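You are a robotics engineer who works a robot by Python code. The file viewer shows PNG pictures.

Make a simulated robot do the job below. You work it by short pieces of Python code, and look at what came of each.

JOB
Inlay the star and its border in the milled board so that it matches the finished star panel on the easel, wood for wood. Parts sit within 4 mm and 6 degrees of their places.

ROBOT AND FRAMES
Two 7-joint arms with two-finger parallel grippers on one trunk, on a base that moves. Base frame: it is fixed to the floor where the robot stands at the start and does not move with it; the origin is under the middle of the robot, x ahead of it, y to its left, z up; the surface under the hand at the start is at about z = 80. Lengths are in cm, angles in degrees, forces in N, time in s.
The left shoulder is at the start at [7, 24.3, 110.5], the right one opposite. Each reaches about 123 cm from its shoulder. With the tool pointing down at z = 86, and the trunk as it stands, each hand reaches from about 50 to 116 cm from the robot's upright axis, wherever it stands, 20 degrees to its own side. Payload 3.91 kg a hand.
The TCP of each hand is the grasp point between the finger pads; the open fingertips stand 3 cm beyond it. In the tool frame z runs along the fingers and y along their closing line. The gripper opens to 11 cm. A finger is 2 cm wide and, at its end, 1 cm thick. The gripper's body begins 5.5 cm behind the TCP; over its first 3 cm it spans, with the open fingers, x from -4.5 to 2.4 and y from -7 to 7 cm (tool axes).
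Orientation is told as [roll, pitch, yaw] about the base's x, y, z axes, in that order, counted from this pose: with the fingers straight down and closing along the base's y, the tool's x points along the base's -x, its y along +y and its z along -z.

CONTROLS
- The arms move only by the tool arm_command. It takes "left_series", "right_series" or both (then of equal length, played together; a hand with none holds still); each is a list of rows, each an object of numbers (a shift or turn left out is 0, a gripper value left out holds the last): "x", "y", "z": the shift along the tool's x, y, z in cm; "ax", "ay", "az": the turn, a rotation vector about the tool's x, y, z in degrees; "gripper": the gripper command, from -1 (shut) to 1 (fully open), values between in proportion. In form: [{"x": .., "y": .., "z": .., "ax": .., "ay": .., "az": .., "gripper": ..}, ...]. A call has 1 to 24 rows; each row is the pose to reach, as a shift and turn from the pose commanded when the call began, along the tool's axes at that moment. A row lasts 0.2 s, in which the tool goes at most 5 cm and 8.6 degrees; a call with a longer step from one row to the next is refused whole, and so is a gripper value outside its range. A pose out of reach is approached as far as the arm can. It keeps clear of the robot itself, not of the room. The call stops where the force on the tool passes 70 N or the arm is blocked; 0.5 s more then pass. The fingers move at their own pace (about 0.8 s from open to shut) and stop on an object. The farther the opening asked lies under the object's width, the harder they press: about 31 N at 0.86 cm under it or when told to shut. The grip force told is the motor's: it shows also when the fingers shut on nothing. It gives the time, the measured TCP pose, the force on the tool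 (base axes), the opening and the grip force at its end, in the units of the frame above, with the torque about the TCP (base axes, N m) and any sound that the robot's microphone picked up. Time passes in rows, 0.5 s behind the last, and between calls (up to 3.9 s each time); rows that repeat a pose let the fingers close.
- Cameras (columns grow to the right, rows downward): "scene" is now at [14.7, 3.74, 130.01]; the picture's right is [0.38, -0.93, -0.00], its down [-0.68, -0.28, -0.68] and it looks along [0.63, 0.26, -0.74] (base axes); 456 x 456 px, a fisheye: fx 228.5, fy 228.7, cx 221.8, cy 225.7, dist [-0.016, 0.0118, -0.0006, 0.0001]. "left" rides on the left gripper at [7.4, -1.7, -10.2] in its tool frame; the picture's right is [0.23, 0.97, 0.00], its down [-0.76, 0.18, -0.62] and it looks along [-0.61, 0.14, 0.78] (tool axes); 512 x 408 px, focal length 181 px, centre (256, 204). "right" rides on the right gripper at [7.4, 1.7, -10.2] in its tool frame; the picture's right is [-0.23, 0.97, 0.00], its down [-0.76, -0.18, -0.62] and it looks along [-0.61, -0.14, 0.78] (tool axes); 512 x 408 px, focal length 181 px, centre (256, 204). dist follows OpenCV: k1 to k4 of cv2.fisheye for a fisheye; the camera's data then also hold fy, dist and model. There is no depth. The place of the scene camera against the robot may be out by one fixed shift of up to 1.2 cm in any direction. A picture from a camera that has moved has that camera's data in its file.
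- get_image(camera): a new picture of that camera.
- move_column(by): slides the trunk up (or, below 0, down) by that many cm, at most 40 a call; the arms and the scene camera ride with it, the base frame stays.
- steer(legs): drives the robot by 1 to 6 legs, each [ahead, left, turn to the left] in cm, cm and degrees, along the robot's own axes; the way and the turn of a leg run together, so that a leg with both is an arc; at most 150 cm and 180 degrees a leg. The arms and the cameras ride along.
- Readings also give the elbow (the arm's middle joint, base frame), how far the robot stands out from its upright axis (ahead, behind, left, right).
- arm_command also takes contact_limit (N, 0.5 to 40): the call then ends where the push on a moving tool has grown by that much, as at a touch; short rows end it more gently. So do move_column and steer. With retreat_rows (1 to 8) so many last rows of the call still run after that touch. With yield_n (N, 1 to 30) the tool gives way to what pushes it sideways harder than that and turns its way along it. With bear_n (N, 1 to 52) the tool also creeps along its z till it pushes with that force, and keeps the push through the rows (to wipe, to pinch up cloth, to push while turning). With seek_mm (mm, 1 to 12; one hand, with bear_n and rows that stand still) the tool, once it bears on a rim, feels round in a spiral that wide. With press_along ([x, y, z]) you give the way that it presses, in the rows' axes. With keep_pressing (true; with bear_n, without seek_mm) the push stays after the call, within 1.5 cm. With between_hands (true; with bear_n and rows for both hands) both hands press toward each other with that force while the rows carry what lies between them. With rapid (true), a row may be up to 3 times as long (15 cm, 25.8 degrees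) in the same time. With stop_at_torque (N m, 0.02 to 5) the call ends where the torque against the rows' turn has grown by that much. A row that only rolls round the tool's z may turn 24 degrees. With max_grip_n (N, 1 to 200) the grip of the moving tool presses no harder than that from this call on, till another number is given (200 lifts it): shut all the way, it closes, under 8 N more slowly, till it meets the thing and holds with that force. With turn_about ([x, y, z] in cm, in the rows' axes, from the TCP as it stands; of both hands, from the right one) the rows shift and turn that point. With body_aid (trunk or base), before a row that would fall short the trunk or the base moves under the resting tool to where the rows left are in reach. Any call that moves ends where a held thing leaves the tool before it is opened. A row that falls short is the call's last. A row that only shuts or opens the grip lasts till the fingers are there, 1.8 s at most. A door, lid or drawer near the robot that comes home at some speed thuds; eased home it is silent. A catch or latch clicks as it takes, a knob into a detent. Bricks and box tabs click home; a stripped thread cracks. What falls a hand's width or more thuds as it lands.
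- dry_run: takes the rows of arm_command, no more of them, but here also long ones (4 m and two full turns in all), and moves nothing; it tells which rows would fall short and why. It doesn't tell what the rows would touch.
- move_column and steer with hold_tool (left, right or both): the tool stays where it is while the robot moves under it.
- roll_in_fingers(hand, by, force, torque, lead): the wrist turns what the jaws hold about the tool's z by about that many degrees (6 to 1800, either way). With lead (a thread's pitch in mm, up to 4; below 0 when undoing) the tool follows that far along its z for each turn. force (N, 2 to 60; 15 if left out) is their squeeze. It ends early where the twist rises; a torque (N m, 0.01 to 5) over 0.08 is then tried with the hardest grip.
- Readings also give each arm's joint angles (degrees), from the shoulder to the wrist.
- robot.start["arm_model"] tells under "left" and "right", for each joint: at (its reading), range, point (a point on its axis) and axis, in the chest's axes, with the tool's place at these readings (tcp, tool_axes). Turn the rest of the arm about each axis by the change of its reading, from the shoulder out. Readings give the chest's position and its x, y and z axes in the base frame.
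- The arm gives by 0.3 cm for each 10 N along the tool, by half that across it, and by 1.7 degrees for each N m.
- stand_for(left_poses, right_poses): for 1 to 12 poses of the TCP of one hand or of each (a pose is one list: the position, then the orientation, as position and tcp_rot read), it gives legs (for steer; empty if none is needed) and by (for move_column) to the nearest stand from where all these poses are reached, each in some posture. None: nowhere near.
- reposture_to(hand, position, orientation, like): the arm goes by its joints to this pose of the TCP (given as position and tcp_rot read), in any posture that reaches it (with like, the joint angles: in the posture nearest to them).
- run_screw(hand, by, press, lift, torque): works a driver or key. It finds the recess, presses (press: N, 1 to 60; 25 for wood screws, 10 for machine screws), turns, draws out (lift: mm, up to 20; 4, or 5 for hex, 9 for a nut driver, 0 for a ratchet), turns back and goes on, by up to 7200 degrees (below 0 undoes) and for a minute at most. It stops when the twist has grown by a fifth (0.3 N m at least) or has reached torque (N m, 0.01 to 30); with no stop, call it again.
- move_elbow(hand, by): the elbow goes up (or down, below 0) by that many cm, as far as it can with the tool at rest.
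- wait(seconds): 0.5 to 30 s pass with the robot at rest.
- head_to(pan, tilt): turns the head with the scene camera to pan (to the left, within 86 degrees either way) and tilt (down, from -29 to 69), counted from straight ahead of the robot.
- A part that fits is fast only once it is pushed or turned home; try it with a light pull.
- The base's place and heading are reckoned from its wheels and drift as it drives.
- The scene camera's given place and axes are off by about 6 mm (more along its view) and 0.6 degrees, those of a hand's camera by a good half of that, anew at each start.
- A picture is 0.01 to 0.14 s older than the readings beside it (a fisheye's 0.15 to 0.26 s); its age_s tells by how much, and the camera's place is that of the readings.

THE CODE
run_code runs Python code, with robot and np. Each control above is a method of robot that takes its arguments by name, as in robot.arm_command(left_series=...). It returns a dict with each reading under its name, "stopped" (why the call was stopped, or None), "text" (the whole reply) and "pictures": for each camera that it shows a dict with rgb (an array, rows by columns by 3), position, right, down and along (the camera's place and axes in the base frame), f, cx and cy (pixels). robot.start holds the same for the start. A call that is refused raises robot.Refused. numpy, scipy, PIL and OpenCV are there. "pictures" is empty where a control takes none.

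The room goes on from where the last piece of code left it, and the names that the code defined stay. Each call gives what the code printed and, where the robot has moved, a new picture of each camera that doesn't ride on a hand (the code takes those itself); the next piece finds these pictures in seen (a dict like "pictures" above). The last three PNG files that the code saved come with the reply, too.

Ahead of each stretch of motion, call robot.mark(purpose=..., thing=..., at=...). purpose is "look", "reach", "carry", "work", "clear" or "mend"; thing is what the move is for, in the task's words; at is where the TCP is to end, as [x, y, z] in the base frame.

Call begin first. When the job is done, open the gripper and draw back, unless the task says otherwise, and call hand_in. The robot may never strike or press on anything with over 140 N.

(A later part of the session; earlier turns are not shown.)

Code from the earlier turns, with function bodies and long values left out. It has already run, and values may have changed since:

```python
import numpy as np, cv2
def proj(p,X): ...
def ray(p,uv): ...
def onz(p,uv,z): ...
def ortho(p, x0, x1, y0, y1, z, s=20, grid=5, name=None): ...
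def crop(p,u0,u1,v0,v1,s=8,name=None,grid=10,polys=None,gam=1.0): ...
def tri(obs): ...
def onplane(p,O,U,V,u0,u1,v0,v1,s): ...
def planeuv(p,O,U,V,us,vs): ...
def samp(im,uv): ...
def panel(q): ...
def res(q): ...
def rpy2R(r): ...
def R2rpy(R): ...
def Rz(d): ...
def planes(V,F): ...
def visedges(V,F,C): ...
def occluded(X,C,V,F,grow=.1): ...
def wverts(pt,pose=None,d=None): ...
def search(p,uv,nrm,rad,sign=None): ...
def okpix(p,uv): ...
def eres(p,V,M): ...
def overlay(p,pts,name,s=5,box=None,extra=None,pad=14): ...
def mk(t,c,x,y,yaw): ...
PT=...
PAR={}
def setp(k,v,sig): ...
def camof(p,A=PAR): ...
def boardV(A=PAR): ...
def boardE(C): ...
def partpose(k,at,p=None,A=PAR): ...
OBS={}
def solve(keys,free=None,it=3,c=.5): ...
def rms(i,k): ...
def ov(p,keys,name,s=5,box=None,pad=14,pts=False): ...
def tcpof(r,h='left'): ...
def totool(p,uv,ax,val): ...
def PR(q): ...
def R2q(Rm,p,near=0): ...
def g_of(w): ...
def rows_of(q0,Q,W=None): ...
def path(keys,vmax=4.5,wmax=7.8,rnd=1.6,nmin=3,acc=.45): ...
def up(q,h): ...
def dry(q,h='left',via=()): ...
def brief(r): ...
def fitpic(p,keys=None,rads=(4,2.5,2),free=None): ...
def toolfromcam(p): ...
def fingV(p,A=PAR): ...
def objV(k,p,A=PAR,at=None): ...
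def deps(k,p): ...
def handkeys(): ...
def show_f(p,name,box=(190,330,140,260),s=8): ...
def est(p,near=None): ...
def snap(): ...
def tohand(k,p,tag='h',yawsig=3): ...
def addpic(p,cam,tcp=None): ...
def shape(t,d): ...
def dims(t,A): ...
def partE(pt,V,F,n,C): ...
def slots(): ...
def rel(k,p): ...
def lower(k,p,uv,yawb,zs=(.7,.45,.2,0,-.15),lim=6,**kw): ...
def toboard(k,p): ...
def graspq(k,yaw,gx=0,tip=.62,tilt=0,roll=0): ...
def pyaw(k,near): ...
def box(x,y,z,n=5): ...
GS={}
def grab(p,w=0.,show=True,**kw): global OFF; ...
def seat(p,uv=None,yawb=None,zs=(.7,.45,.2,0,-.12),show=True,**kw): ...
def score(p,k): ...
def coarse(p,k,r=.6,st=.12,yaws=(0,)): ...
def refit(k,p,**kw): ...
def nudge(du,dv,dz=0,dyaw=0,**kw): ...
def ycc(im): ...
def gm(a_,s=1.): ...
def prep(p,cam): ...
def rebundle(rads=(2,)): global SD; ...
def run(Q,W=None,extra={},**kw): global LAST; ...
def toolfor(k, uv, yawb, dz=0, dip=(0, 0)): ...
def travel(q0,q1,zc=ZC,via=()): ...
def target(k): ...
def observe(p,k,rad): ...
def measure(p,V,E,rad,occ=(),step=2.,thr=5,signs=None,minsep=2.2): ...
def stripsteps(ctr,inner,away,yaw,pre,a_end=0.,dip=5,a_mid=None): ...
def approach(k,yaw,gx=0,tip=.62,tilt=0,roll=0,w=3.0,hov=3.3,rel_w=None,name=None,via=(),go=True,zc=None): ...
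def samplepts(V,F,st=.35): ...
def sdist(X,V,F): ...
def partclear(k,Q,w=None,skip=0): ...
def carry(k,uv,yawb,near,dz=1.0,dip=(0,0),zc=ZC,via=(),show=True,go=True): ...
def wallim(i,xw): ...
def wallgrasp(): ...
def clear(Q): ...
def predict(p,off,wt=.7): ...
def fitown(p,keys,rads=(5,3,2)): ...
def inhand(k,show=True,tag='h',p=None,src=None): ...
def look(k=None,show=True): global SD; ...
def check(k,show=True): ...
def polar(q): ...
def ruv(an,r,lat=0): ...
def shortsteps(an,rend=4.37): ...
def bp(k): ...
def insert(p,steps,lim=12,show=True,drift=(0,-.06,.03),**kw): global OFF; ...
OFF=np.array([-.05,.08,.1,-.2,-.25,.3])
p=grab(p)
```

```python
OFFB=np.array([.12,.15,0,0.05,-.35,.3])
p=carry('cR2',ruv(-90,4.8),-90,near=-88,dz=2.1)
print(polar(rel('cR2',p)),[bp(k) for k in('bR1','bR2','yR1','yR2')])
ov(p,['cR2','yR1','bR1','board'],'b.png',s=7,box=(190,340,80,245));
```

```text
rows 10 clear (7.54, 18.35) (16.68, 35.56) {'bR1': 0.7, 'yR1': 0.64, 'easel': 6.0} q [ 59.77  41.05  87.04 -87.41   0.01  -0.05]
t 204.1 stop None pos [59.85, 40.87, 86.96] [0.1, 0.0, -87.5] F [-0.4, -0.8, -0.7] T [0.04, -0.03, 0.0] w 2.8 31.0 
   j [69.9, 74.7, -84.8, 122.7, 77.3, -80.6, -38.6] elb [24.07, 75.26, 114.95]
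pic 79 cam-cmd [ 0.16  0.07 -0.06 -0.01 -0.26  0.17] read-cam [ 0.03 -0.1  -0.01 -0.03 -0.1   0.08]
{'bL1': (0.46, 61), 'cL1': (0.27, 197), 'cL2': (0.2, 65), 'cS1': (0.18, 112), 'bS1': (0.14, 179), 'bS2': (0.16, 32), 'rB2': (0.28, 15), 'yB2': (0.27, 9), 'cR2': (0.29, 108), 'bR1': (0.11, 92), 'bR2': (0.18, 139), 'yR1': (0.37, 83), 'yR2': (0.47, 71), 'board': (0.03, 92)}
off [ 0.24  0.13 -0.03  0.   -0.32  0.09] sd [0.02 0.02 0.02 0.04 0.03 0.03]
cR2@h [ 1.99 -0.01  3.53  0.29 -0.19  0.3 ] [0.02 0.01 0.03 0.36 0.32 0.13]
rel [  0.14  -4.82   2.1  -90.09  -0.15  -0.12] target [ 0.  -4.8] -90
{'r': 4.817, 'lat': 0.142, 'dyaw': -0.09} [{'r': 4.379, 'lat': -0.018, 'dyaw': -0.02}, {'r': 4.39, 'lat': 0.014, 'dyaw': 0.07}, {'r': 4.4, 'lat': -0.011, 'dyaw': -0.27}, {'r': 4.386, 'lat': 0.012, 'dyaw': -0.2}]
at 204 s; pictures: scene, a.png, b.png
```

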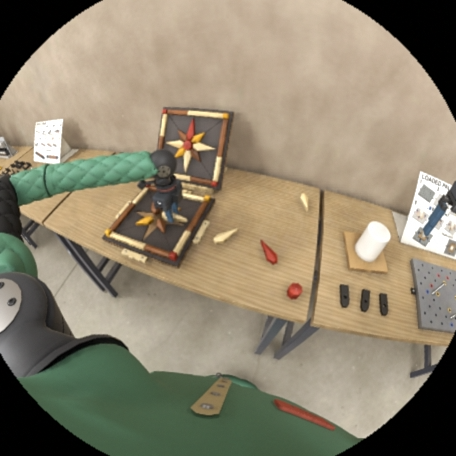

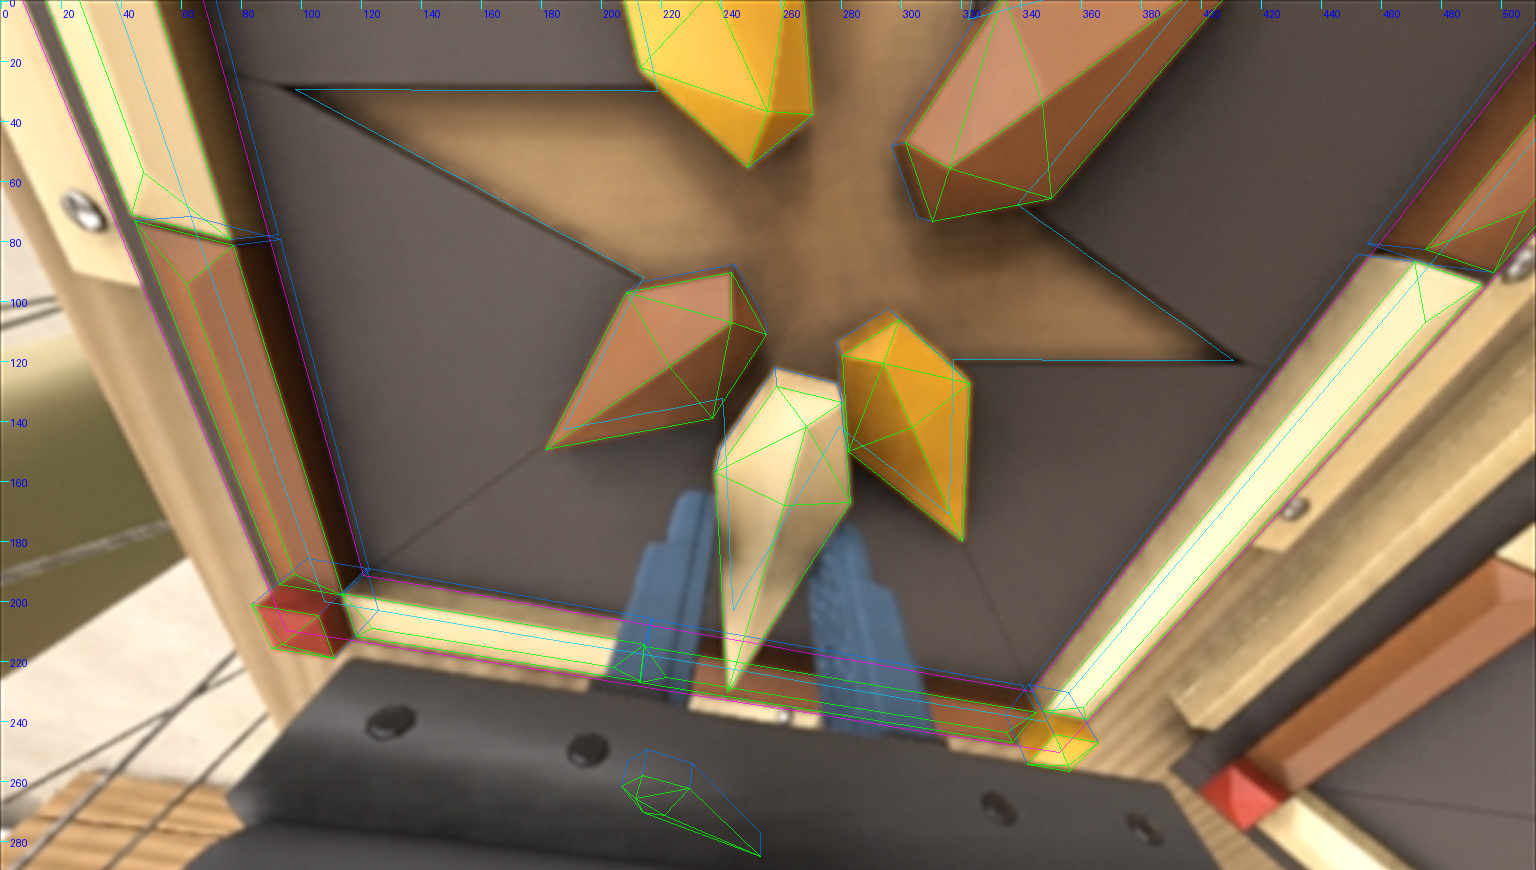

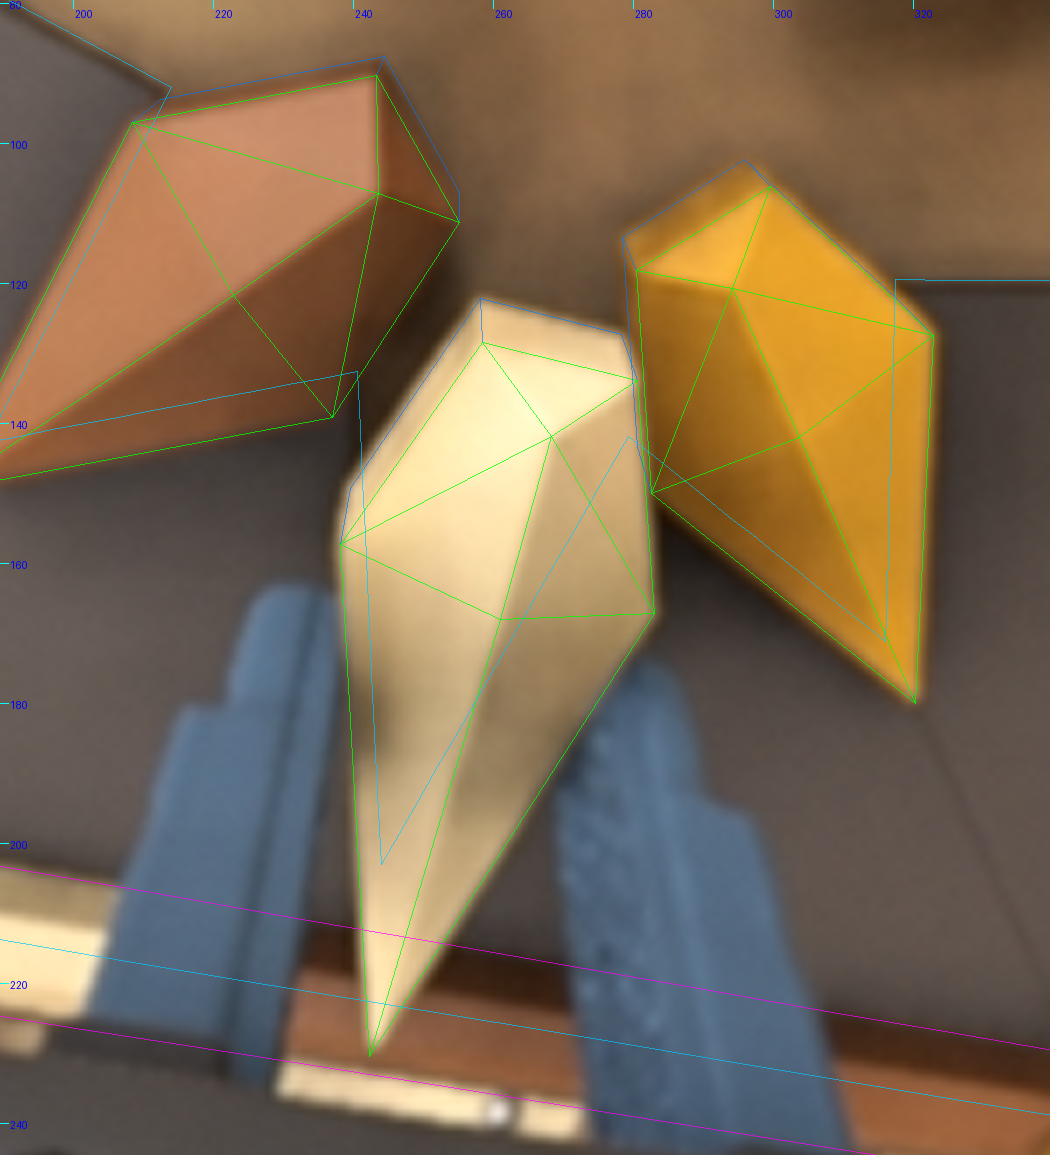

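```python
def long1(an): return [(*ruv(an,r_),z,an,0,0) for r_,z in((4.75,1.75),(4.62,1.2),(4.48,.75),(4.42,.62))]
p=insert(p,long1(-90),lim=4,drift=(0,-.04,.03))
```

```text
first row [-0.13  0.09 -0.38  0.09  0.15  0.12]
t 205.3 stop None pos [59.57, 41.08, 85.64] [0.2, 0.0, -87.5] F [0.4, 0.1, -0.3] T [-0.02, 0.01, 0.0] w 2.8 31.0 
   j [68.7, 74.8, -85.2, 122.4, 76.2, -79.3, -38.8] elb [23.93, 75.61, 114.95]
pic 80 cam-cmd [-0.01  0.05  0.05 -0.14 -0.5   0.06] read-cam [ 0.07 -0.29  0.07  0.01  0.01 -0.04]
rms (0.33, 114) (0.04, 101) off [ 0.2  -0.04  0.04 -0.1  -0.49 -0.  ] REL [ -0.04  -4.56   0.65 -90.1   -0.18  -0.08] {'r': 4.555, 'lat': -0.041, 'dyaw': -0.1}
at 205 s; pictures: scene, c.png
```

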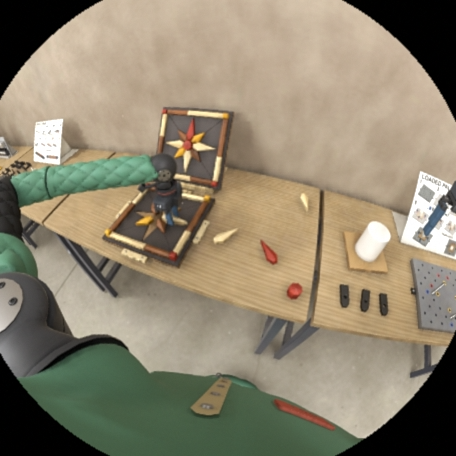

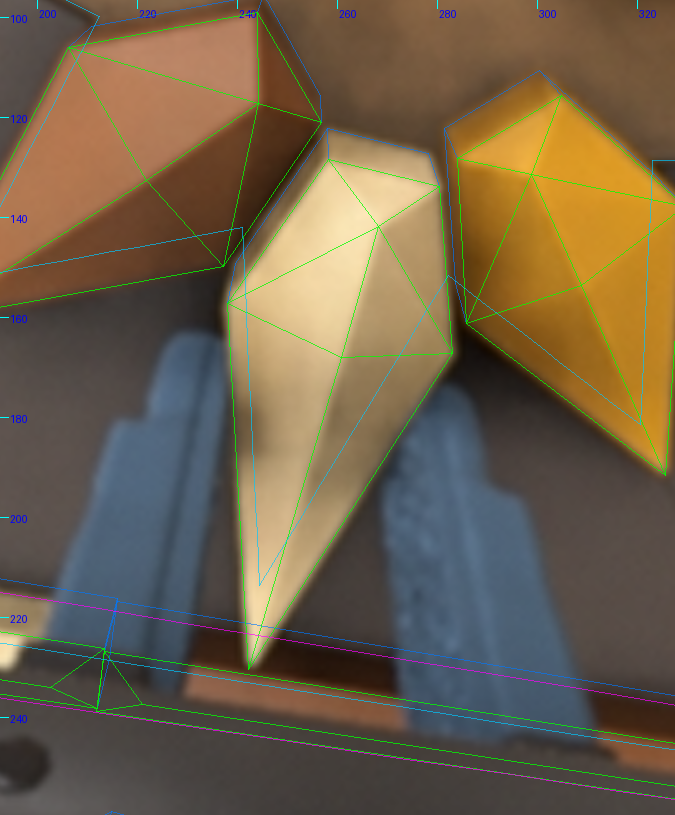

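```python
def slide(p,pts,dyaw=0,lim=8,show=True):
    global OFF
    k=GS['k'];cur=rel(k,p);OFF=est(p)-p['cmd'];Rb=Rz(PAR['board'][3]);Q=[]
    piv=partpose(k,PT[k]['at'],p)[1]-est(p)[:3]
    for t in pts:
        q=p['cmd'].copy();q[:3]+=Rb@(np.array(t)-cur[:3])+piv-Rz(dyaw)@piv;q[3]+=dyaw;Q.append(q)
    run(Q,contact_limit=lim);return check(k,show)
def long2(an,lat=0): return [(*ruv(an,r_,lat),z) for r_,z in((4.15,.57),(4.05,.46),(4.05,.25),(4.1,.08),(4.22,-.02),(4.28,-.09))]
p=slide(p,long2(-90))
```

```text
t 206.8 stop None pos [59.63, 41.46, 84.99] [0.1, 0.0, -87.5] F [0.4, 1.4, 3.0] T [0.0, 0.07, -0.02] w 2.8 31.1 
   j [68.1, 74.9, -85.4, 121.9, 75.8, -78.7, -39.3] elb [23.59, 75.39, 114.76]
pic 81 cam-cmd [ 0.07 -0.01  0.09 -0.17 -0.64 -0.  ] read-cam [ 0.02 -0.13  0.12  0.04  0.14  0.13]
rms (0.35, 101) (0.03, 85) off [ 0.1   0.12  0.13 -0.11 -0.57 -0.06] REL [ -0.09  -4.12  -0.   -90.11  -0.26  -0.13] {'r': 4.122, 'lat': -0.089, 'dyaw': -0.11}
at 207 s; pictures: scene, c.png
```

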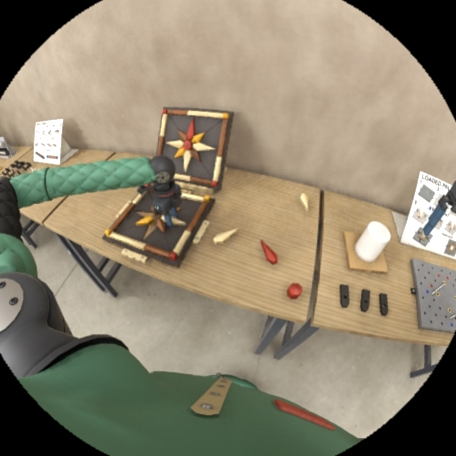

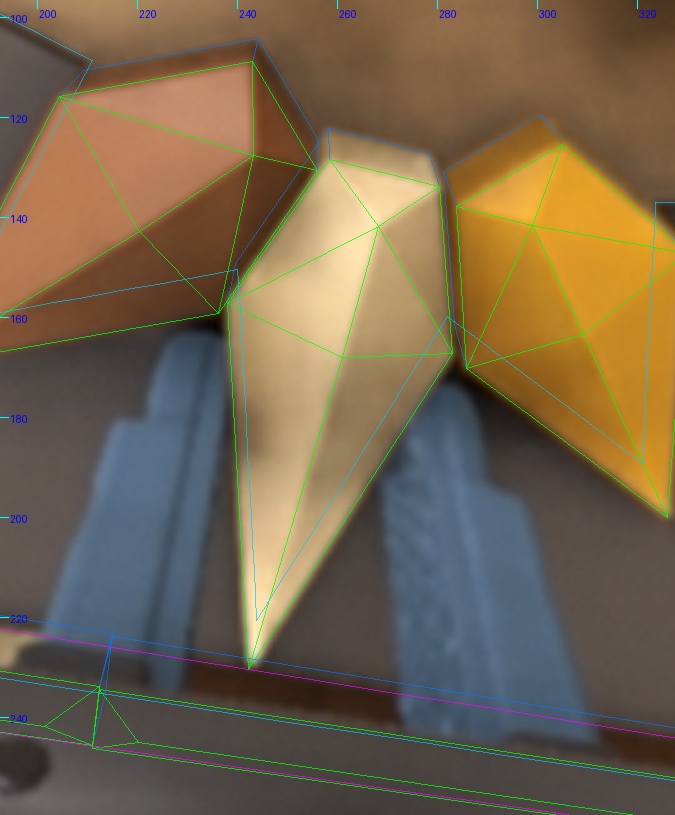

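```python
robot.mark(purpose='work',thing='long cream ray',at=est(p)[:3].tolist())
p=slide(p,[(*ruv(-90,4.3,-.01),.03)],show=False)
toboard('cR2',p);OFF=np.array([.0,.08,.15,-.15,-.3,.3])
if approach('cR1',-34,gx=1.95,tip=.62,rel_w=3.7,name='long cream ray',hov=2.8,w=4.1): p=target('cR1')
```

```text
t 207.4 stop None pos [59.59, 41.4, 84.88] [0.1, 0.0, -87.5] F [-0.8, 1.3, 1.7] T [-0.02, 0.02, 0.02] w 2.8 30.5 
   j [68.2, 74.7, -85.3, 121.9, 75.8, -78.9, -39.1] elb [23.43, 75.37, 114.79]
pic 82 cam-cmd [ 0.04  0.01  0.21 -0.17 -0.44 -0.03] read-cam [-0.07 -0.03 -0.15  0.04 -0.06  0.15]
rms (0.37, 111) (0.03, 98) off [ 0.07  0.11  0.09 -0.11 -0.45  0.  ] REL [ -0.04  -4.3    0.   -90.11  -0.14  -0.08] {'r': 4.303, 'lat': -0.042, 'dyaw': -0.11}
rows 12 clear (16.76, 33.64) (16.27, 33.69) g [ 61.07  22.18  83.59 -34.35   0.    -0.  ]
t 211.0 stop None pos [60.99, 22.03, 86.3] [-0.1, -0.2, -34.1] F [-1.2, 0.1, 0.0] T [0.0, 0.02, -0.01] w 4.12 0.1 
   j [68.3, 56.0, -83.1, 124.4, 73.4, -87.2, 33.8] elb [37.97, 66.91, 108.79]
pic 83 cam-cmd [-0.1  -0.08  0.07 -0.07 -0.54  0.22] read-cam [ 0.02  0.01 -0.01  0.16  0.05 -0.03]
{'bL1': (0.16, 220), 'cL1': (0.12, 37), 'cS1': (0.25, 60), 'yB2': (0.34, 28), 'cR1': (0.23, 100), 'cR2': (0.13, 54), 'rR': (0.14, 108)}
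off [-0.05 -0.02  0.02 -0.04 -0.55  0.23] sd [0.02 0.02 0.02 0.06 0.04 0.03]
cR1@t [ 59.45  23.28 -34.36] [0.02 0.01 0.05]
coarse cR1 [0. 0. 0.] 6.88
at 211 s; pictures: scene, a.png
```

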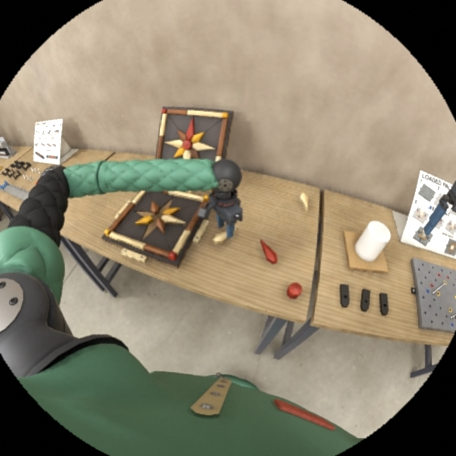

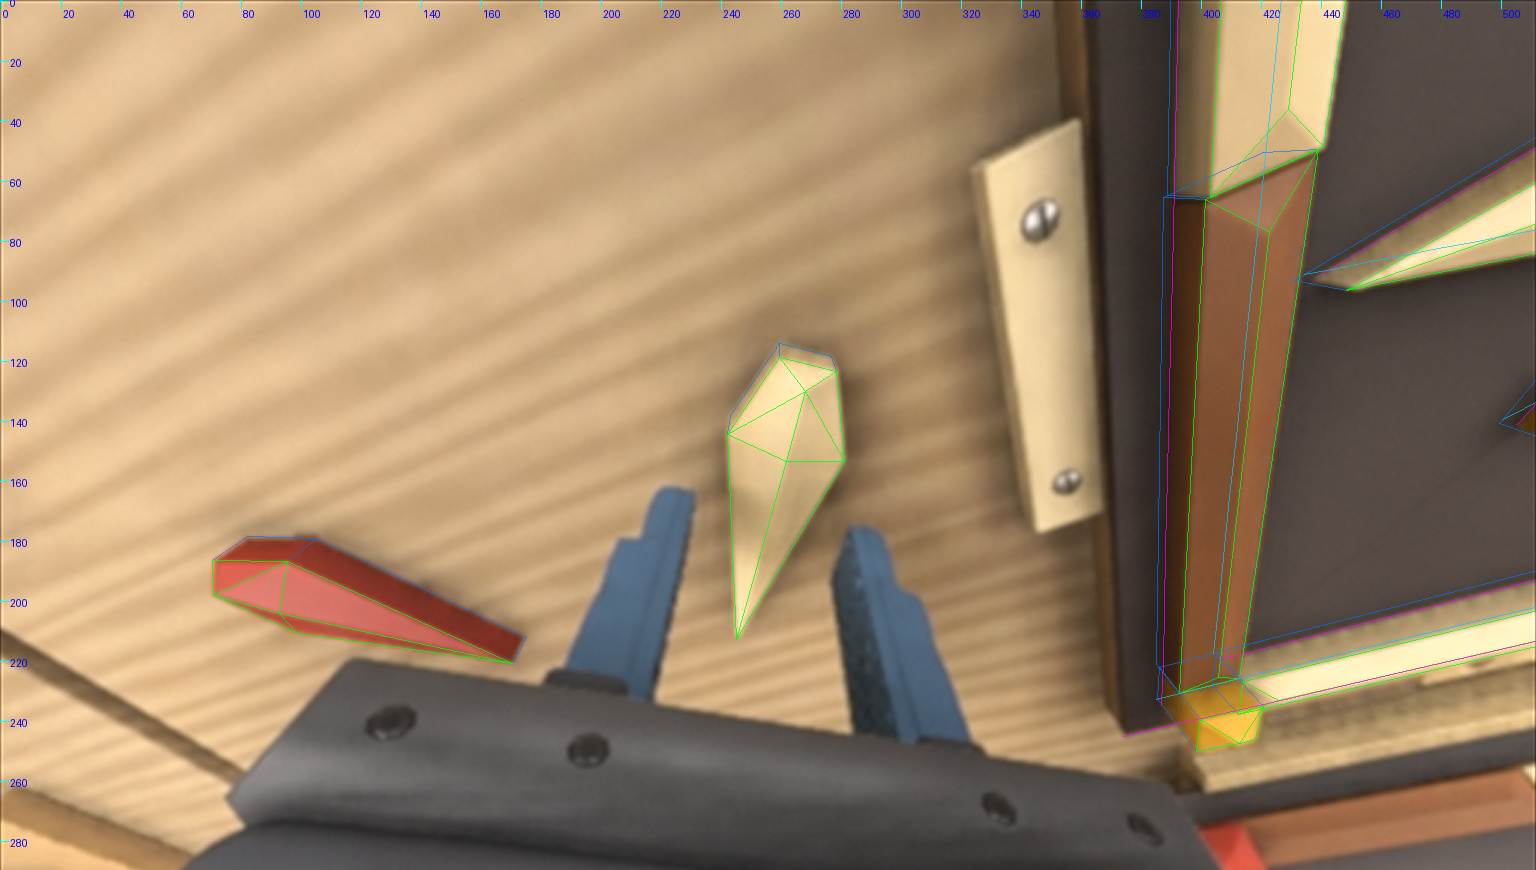

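```python
p=grab(p)
OFFB=np.array([.15,.12,0,-.2,-.35,.25])
p=carry('cR1',ruv(90,4.8),90,near=92,dz=2.1)
print(polar(rel('cR1',p)),[bp(k) for k in('bR1','bR2','yR1','yR2','cR2')])
```

```text
corr [ 0.04  0.1  -2.67 -0.12  0.25  0.07] clear (16.28, 33.7)
t 212.3 stop None pos [60.97, 22.17, 83.81] [0.1, 0.4, -34.7] F [0.0, 0.3, 0.5] T [0.01, 0.03, -0.03] w 2.83 30.7 
   j [66.9, 55.5, -84.7, 123.0, 71.3, -85.7, 33.0] elb [38.05, 66.58, 108.61]
pic 84 cam-cmd [ 0.    0.08  0.13 -0.35 -0.27  0.44] read-cam [-0.14 -0.1   0.1  -0.03  0.02  0.06]
{'bL1': (0.17, 228), 'cL1': (0.09, 27), 'cS1': (0.1, 49), 'yB2': (0.23, 34), 'cR2': (0.2, 7), 'rR': (0.15, 69)} off [ 0.01  0.09  0.13 -0.4  -0.26  0.47]
in hand from table pose [ 1.91 -0.14  3.63] yaw off -0.3635365985386443
coarse cR1 [0. 0. 0. 0. 0. 0.] 6.4
cR1@h [1.95 0.   3.62 0.06 0.05 0.52] [0.02 0.01 0.03 0.38 0.34 0.17] (0.18, 118)
rows 20 clear (16.96, 33.67) (16.72, 35.56) {'bL2': 0.77, 'bR2': 0.68, 'yR2': 0.69, 'easel': 13.8} q [59.19 54.58 87.09 92.85 -0.32  0.15]
t 217.5 stop None pos [59.16, 54.4, 87.1] [0.1, 0.1, 92.9] F [-0.5, 0.2, -1.2] T [0.03, -0.01, -0.01] w 2.83 31.1 
   j [60.5, 84.0, -75.4, 116.1, 80.7, -77.8, 125.6] elb [15.52, 77.82, 117.25]
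pic 85 cam-cmd [ 0.18  0.03 -0.01 -0.12 -0.25  0.23] read-cam [-0.06 -0.09  0.01 -0.03  0.12 -0.04]
{'bL2': (0.18, 79), 'cL1': (0.27, 53), 'cL2': (0.21, 217), 'cS2': (0.35, 121), 'bS1': (0.29, 33), 'bS2': (0.28, 183), 'rB1': (0.28, 14), 'yB1': (0.24, 8), 'cR1': (0.4, 120), 'cR2': (0.85, 48), 'bR1': (0.19, 150), 'bR2': (0.16, 89), 'yR1': (0.21, 85), 'yR2': (0.36, 79), 'board': (0.06, 83)}
off [ 0.19  0.04 -0.06 -0.12 -0.21  0.29] sd [0.02 0.02 0.02 0.04 0.03 0.03]
cR1@h [ 1.95  0.01  3.6  -0.23 -0.08  0.53] [0.02 0.01 0.03 0.37 0.32 0.13]
rel [ 0.04  4.73  2.07 90.07  0.27  0.33] target [0.  4.8] 90
{'r': 4.725, 'lat': -0.038, 'dyaw': 0.07} [{'r': 4.379, 'lat': -0.014, 'dyaw': -0.06}, {'r': 4.387, 'lat': 0.008, 'dyaw': 0.09}, {'r': 4.387, 'lat': -0.0, 'dyaw': -0.17}, {'r': 4.367, 'lat': 0.016, 'dyaw': -0.05}, {'r': 4.384, 'lat': -0.005, 'dyaw': 0.21}]
at 217 s; pictures: scene, b.png, a.png
```

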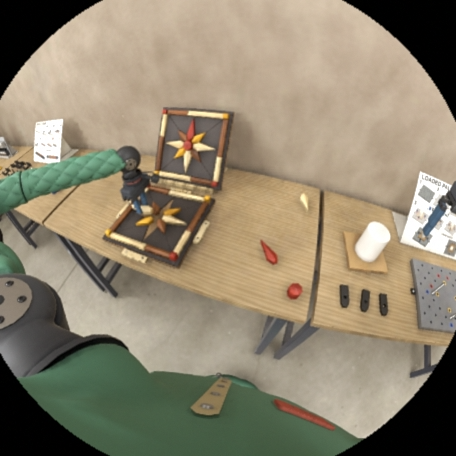

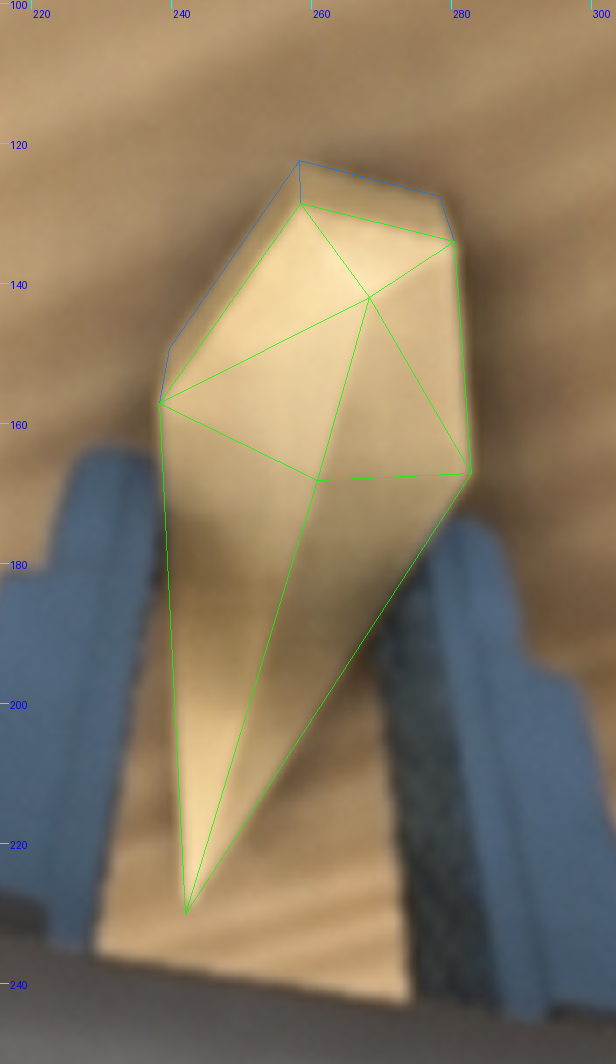

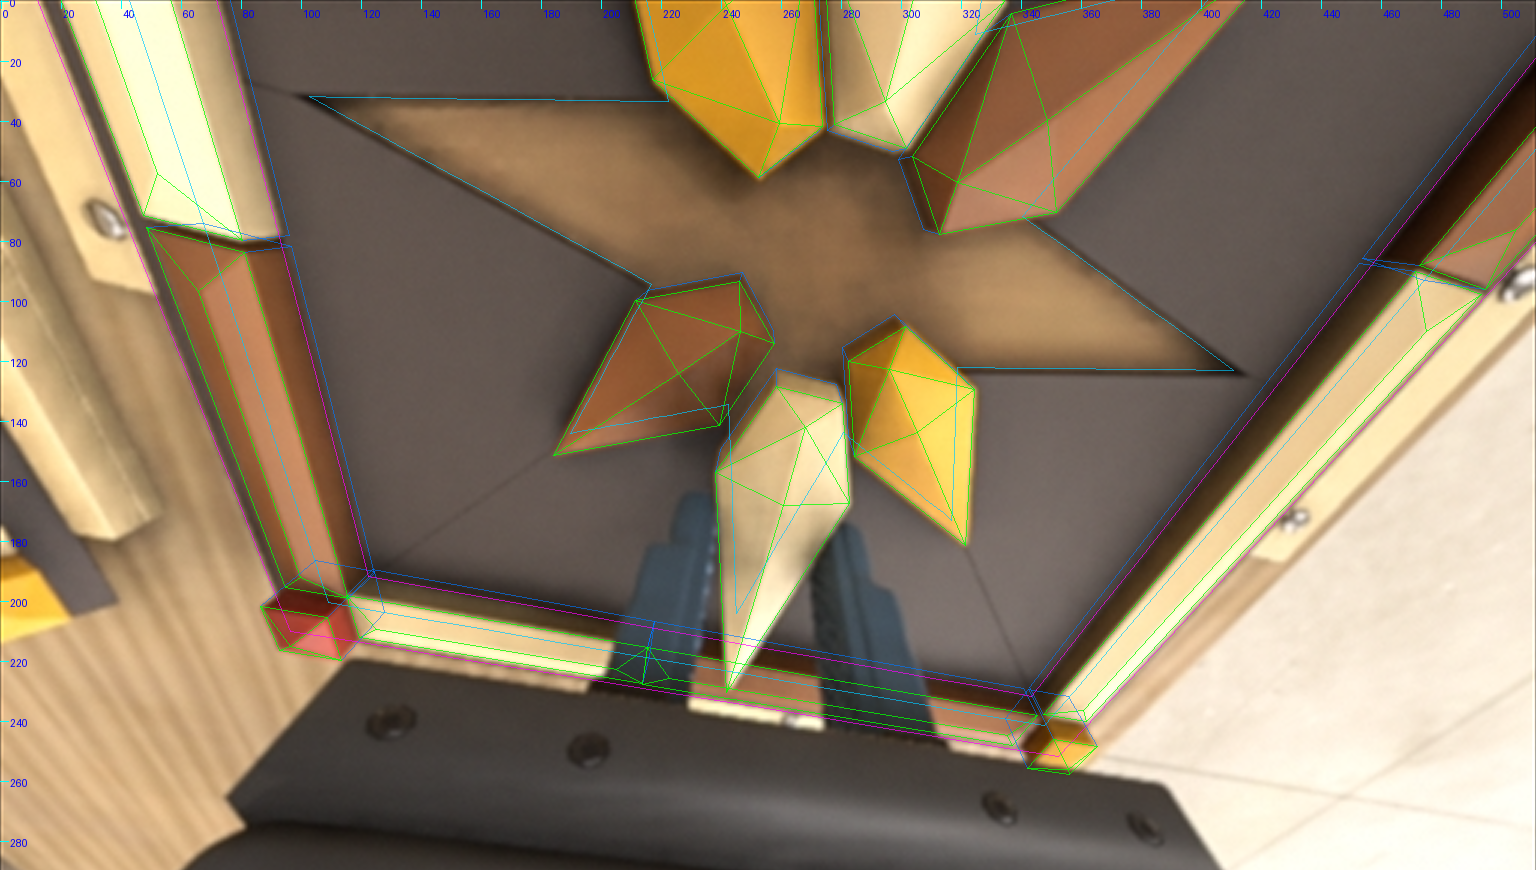

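```python
p=insert(p,long1(90),lim=4,drift=(0,-.04,.03))
```

```text
first row [-0.06  0.08 -0.36 -0.07 -0.25 -0.34]
t 218.5 stop None pos [59.2, 54.07, 85.75] [0.0, 0.7, 92.9] F [0.4, 0.7, -0.1] T [0.01, 0.0, -0.02] w 2.83 30.6 
   j [59.4, 83.6, -75.8, 115.8, 80.2, -76.2, 125.7] elb [15.77, 77.69, 117.05]
pic 86 cam-cmd [ 0.1   0.14 -0.02 -0.07 -0.49  0.4 ] read-cam [ 0.1  -0.28  0.16 -0.01  0.02 -0.  ]
rms (0.36, 120) (0.06, 98) off [ 0.17  0.03  0.02 -0.04 -0.5   0.5 ] REL [-0.03  4.43  0.68 90.08 -0.28  0.22] {'r': 4.428, 'lat': 0.029, 'dyaw': 0.08}
at 219 s; pictures: scene, c.png
```

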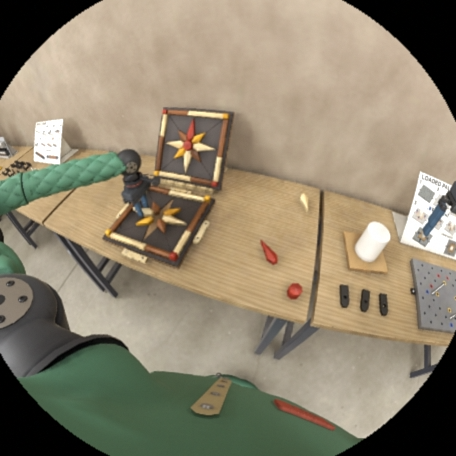

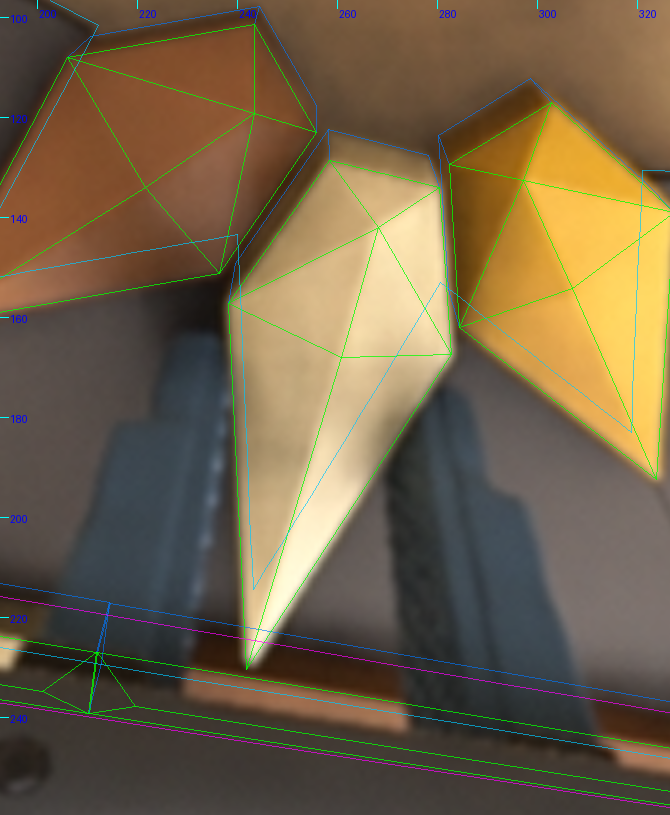

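```python
def long2(an,lat=0): return [(*ruv(an,r_,lat),z) for r_,z in((4.15,.57),(4.07,.46),(4.07,.25),(4.12,.1),(4.26,.01),(4.35,-.06))]
p=slide(p,long2(90,-.025))
```

```text
t 220.0 stop None pos [59.11, 54.01, 85.02] [-0.1, 0.8, 92.8] F [2.1, -1.9, 1.2] T [0.01, -0.04, -0.08] w 2.83 31.3 
   j [58.9, 83.4, -75.9, 115.7, 79.7, -75.6, 125.7] elb [15.73, 77.61, 116.83]
pic 87 cam-cmd [ 0.1  -0.05  0.15 -0.28 -0.49  0.25] read-cam [-0.05 -0.07  0.01  0.1  -0.07  0.05]
rms (0.37, 118) (0.06, 95) off [ 0.09 -0.1   0.12 -0.21 -0.55  0.33] REL [-0.05  4.23  0.03 89.91 -0.33  0.06] {'r': 4.227, 'lat': 0.052, 'dyaw': -0.09}
at 220 s; pictures: scene, c.png
```

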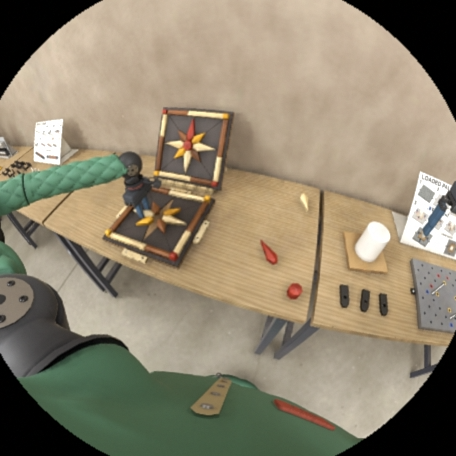

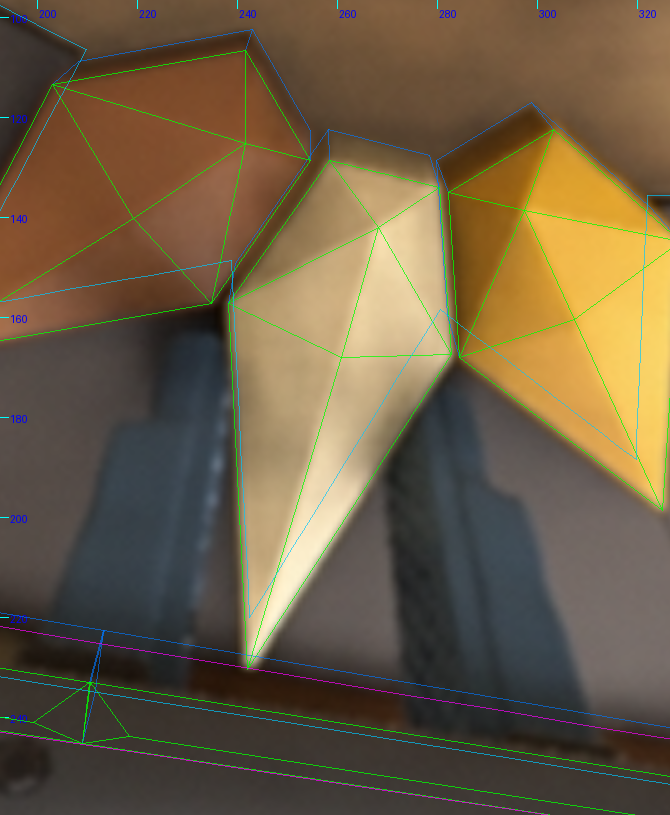

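```python
toboard('cR1',p);OFF=np.array([.0,.05,.2,-.05,-.3,.3])
if approach('rR',45,gx=1.95,tip=.55,rel_w=3.7,name='long red ray',hov=2.9,w=4.1): p=target('rR')
```

```text
rows 15 clear (16.87, 35.06) (29.01, 35.46) g [59.77  6.73 83.53 44.85  0.    0.  ]
t 224.5 stop None pos [59.73, 6.72, 86.72] [0.2, 0.2, 44.6] F [-0.1, -0.3, -0.4] T [0.0, -0.02, -0.04] w 4.14 0.0 
   j [67.9, 39.4, -83.0, 122.3, 71.6, -92.8, 126.0] elb [48.03, 55.59, 104.95]
pic 88 cam-cmd [ 0.1   0.22  0.45 -0.29 -0.28  0.51] read-cam [-0.14 -0.18  0.04 -0.01 -0.02  0.08]
{'cS1': (0.35, 15), 'bS1': (0.05, 22), 'rB2': (0.38, 18), 'cR3': (0.21, 45), 'rR': (0.18, 106), 'board': (0.12, 10)}
off [ 0.12  0.12  0.47 -0.26 -0.25  0.51] sd [0.03 0.04 0.02 0.07 0.03 0.04]
rR@t [58.37  5.36 44.84] [0.02 0.02 0.06]
coarse rR [0. 0. 0.] 4.22
at 225 s; pictures: scene, a.png
```

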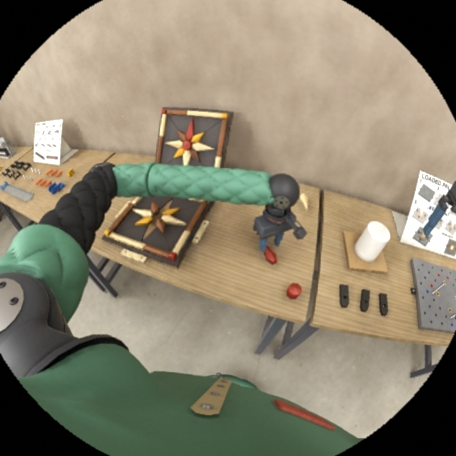

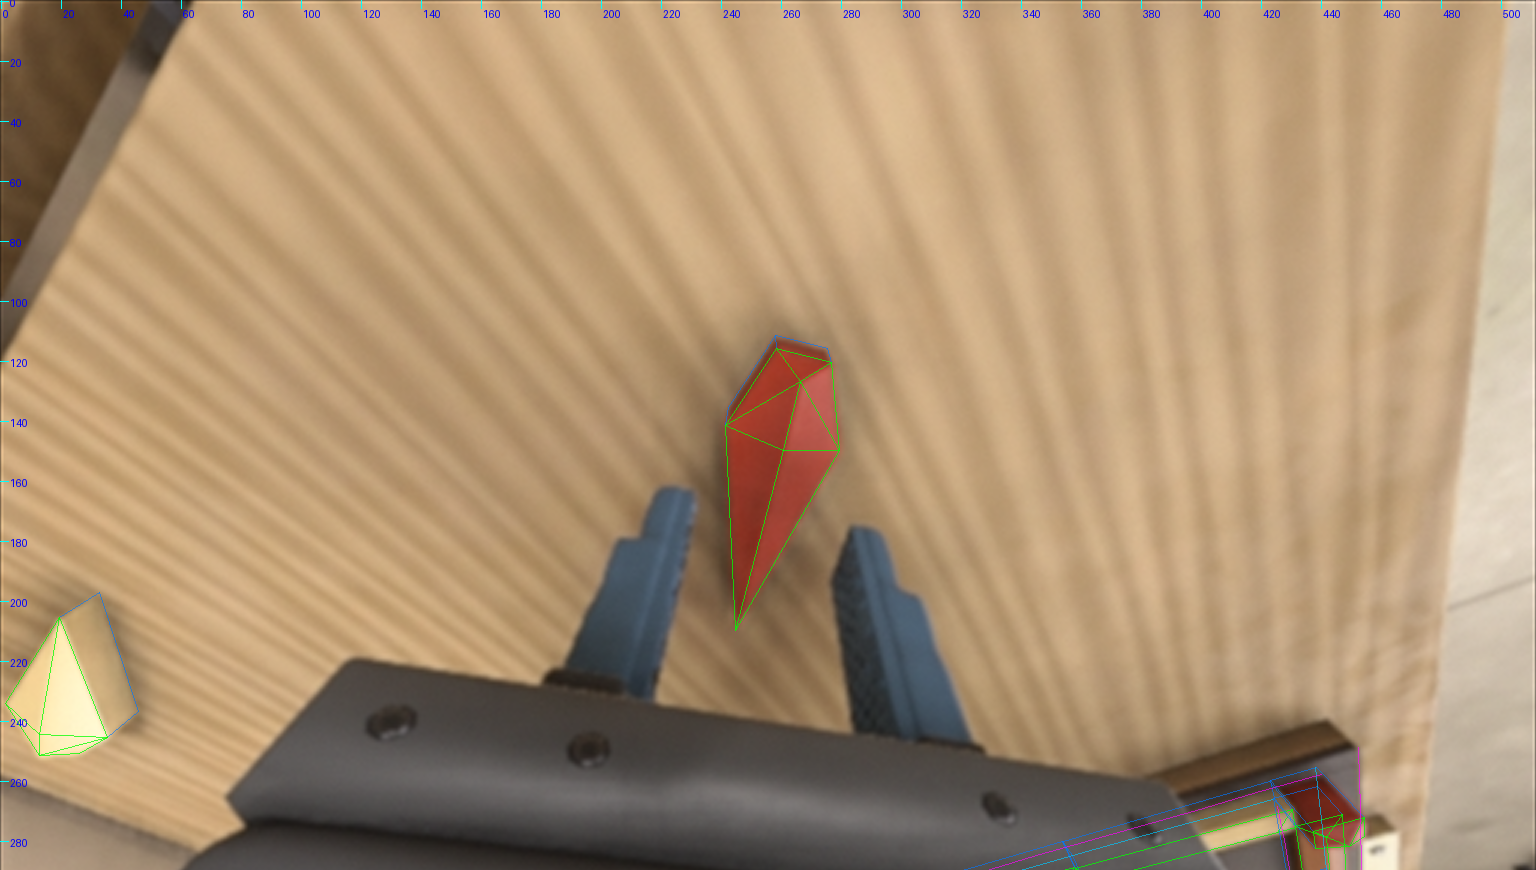

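```python
GS['tip']=.7
p=grab(p)
OFFB=np.array([.12,.1,-.03,.1,-.35,.3])
p=carry('rR',ruv(0,4.8),0,near=2,dz=2.1)
print(polar(rel('rR',p)),[bp(k) for k in('bR1','bR2','yR1','yR2','cR2','cR1')])
```

```text
corr [-0.13 -0.07 -3.02  0.19 -0.05 -0.21] clear (29.05, 35.47)
t 226.2 stop None pos [59.57, 6.54, 83.57] [0.1, -0.1, 45.1] F [-0.4, 0.3, 0.0] T [-0.02, -0.01, -0.05] w 2.81 30.9 
   j [66.6, 39.3, -84.9, 121.5, 69.0, -90.8, 126.3] elb [47.93, 55.72, 103.58]
pic 89 cam-cmd [ 0.08  0.1   0.36 -0.06 -0.09  0.37] read-cam [-0.15 -0.17  0.    0.07 -0.02  0.14]
{'cS1': (0.05, 6), 'rB2': (0.19, 23), 'cR3': (0.11, 7)} off [ 0.03  0.11  0.29  0.   -0.13  0.43]
in hand from table pose [ 1.88 -0.05  3.43] yaw off 0.25951105605309976
coarse rR [0. 0. 0. 0. 0. 0.] 3.98
rR@h [ 1.87  0.03  3.43  0.03 -0.01  0.94] [0.03 0.02 0.04 0.38 0.37 0.26] (0.13, 128)
rows 13 clear (12.91, 30.13) (11.72, 29.96) {'cL1': 0.78, 'bR2': 0.69, 'yR1': 0.68, 'easel': 7.4} q [66.13 48.1  86.9   3.27  0.06 -0.13]
t 229.9 stop None pos [66.02, 47.95, 87.05] [0.2, -0.3, 3.3] F [0.8, -0.2, -0.2] T [0.02, 0.05, -0.02] w 2.81 30.9 
   j [69.0, 74.3, -81.6, 111.9, 79.8, -80.9, 41.3] elb [24.01, 75.24, 115.12]
pic 90 cam-cmd [ 0.17  0.09  0.1   0.09 -0.26  0.23] read-cam [-0.16 -0.14  0.02  0.03  0.06 -0.08]
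{'bL1': (0.16, 127), 'bL2': (0.25, 96), 'cL1': (0.18, 123), 'cS2': (0.17, 124), 'bS2': (0.09, 31), 'rB1': (0.4, 8), 'yB2': (0.12, 15), 'cR1': (0.31, 152), 'cR2': (0.36, 222), 'rR': (0.16, 126), 'bR1': (0.46, 75), 'bR2': (0.13, 83), 'yR1': (0.29, 94), 'yR2': (0.32, 149)}
off [ 0.15  0.23  0.03  0.14 -0.2   0.21] sd [0.02 0.02 0.01 0.04 0.03 0.03]
rR@h [1.88 0.03 3.44 0.12 0.19 0.99] [0.02 0.01 0.03 0.37 0.34 0.17]
rel [ 4.83  0.14  2.14 -0.01  0.05  0.1 ] target [4.8 0. ] 0
{'r': 4.834, 'lat': 0.142, 'dyaw': -0.01} [{'r': 4.38, 'lat': -0.014, 'dyaw': 0.02}, {'r': 4.381, 'lat': 0.005, 'dyaw': 0.06}, {'r': 4.376, 'lat': 0.002, 'dyaw': -0.18}, {'r': 4.364, 'lat': 0.017, 'dyaw': -0.05}, {'r': 4.347, 'lat': -0.01, 'dyaw': 0.26}, {'r': 4.361, 'lat': 0.029, 'dyaw': 0.2}]
at 230 s; pictures: scene, b.png, a.png
```

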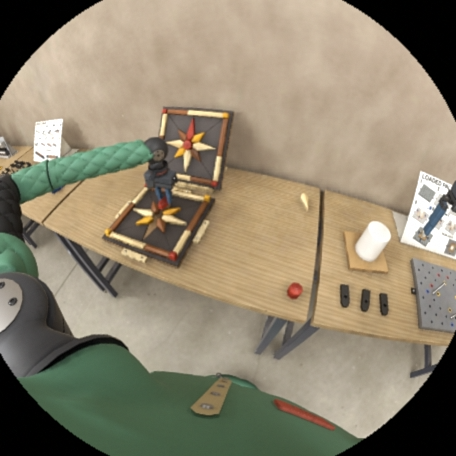

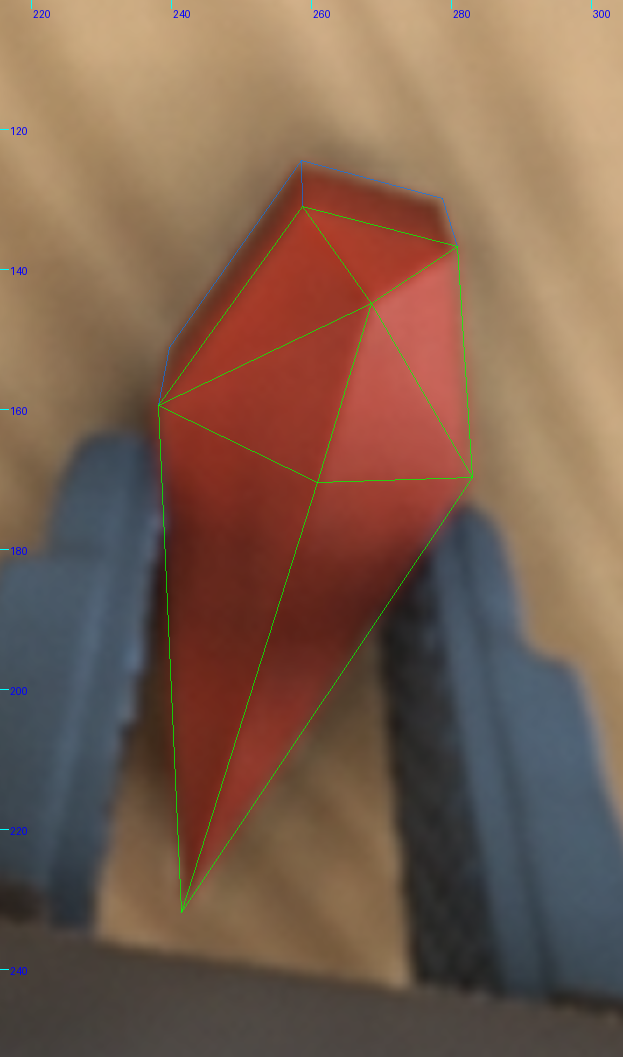

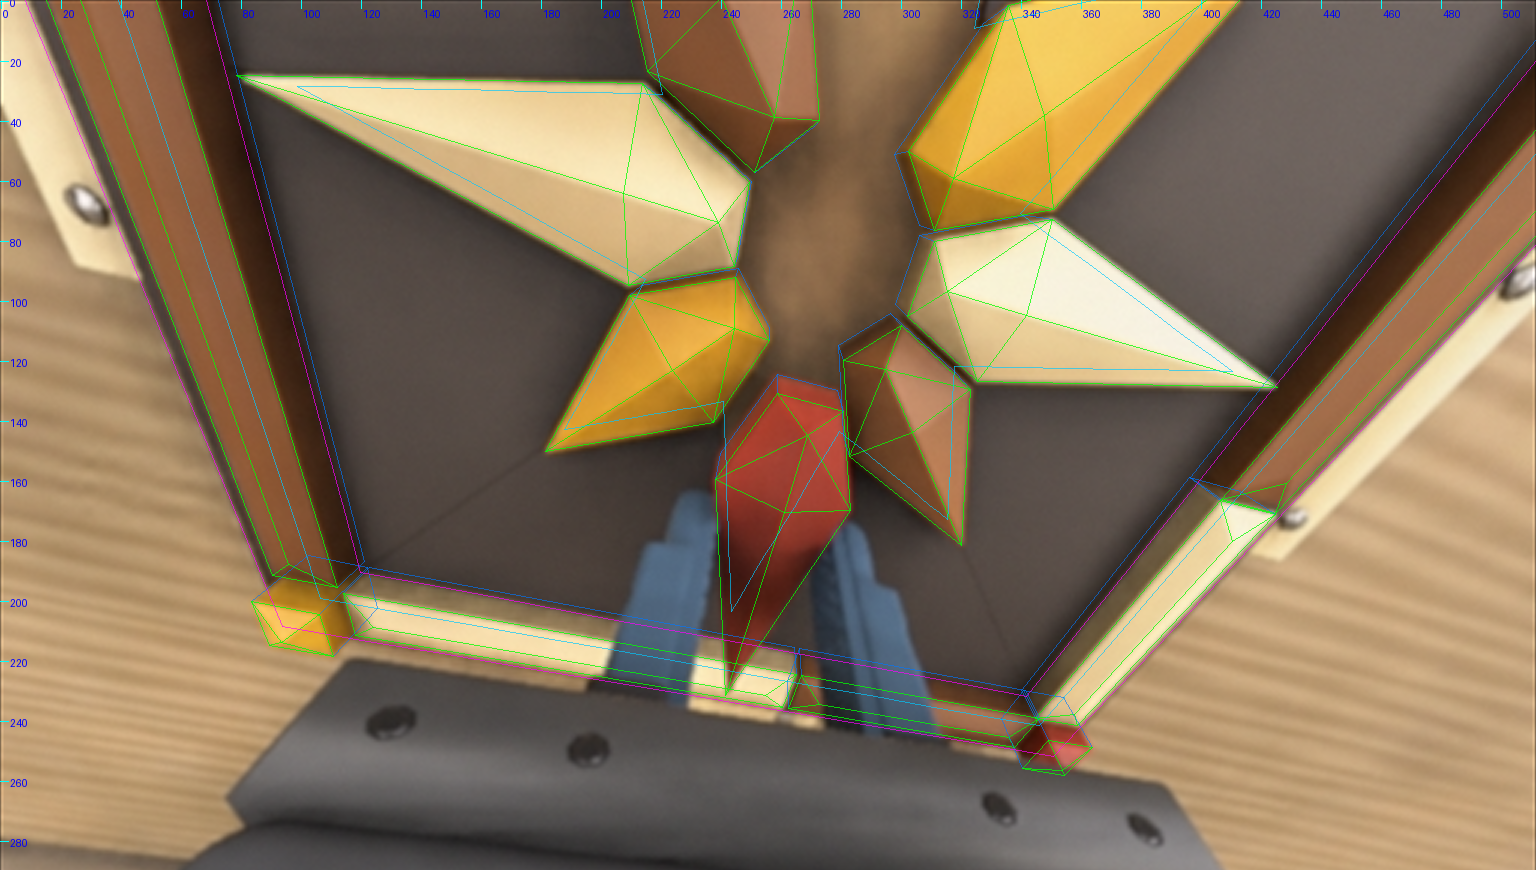

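```python
_rms0=rms
def rms(i,k): return _rms0(i,k) if (i,k) in OBS else None
p=insert(p,long1(0),lim=4,drift=(0,-.08,.03))
```

```text
first row [-0.08 -0.06 -0.42  0.01 -0.05 -0.1 ]
t 231.0 stop None pos [65.47, 47.94, 85.4] [0.2, -0.2, 3.3] F [0.4, 0.6, -1.0] T [0.01, -0.01, 0.0] w 2.81 31.5 
   j [67.8, 74.2, -82.0, 112.0, 78.9, -79.5, 41.6] elb [23.96, 75.46, 114.44]
pic 91 cam-cmd [ 0.12  0.1   0.08  0.06 -0.2   0.3 ] read-cam [-0.24 -0.09 -0.06  0.05  0.05  0.04]
rms (0.19, 107) None off [ 0.07  0.1   0.05  0.14 -0.18  0.29] REL [ 4.33 -0.04  0.61  0.    0.03  0.09] {'r': 4.33, 'lat': -0.044, 'dyaw': 0.0}
at 231 s; pictures: scene, c.png
```

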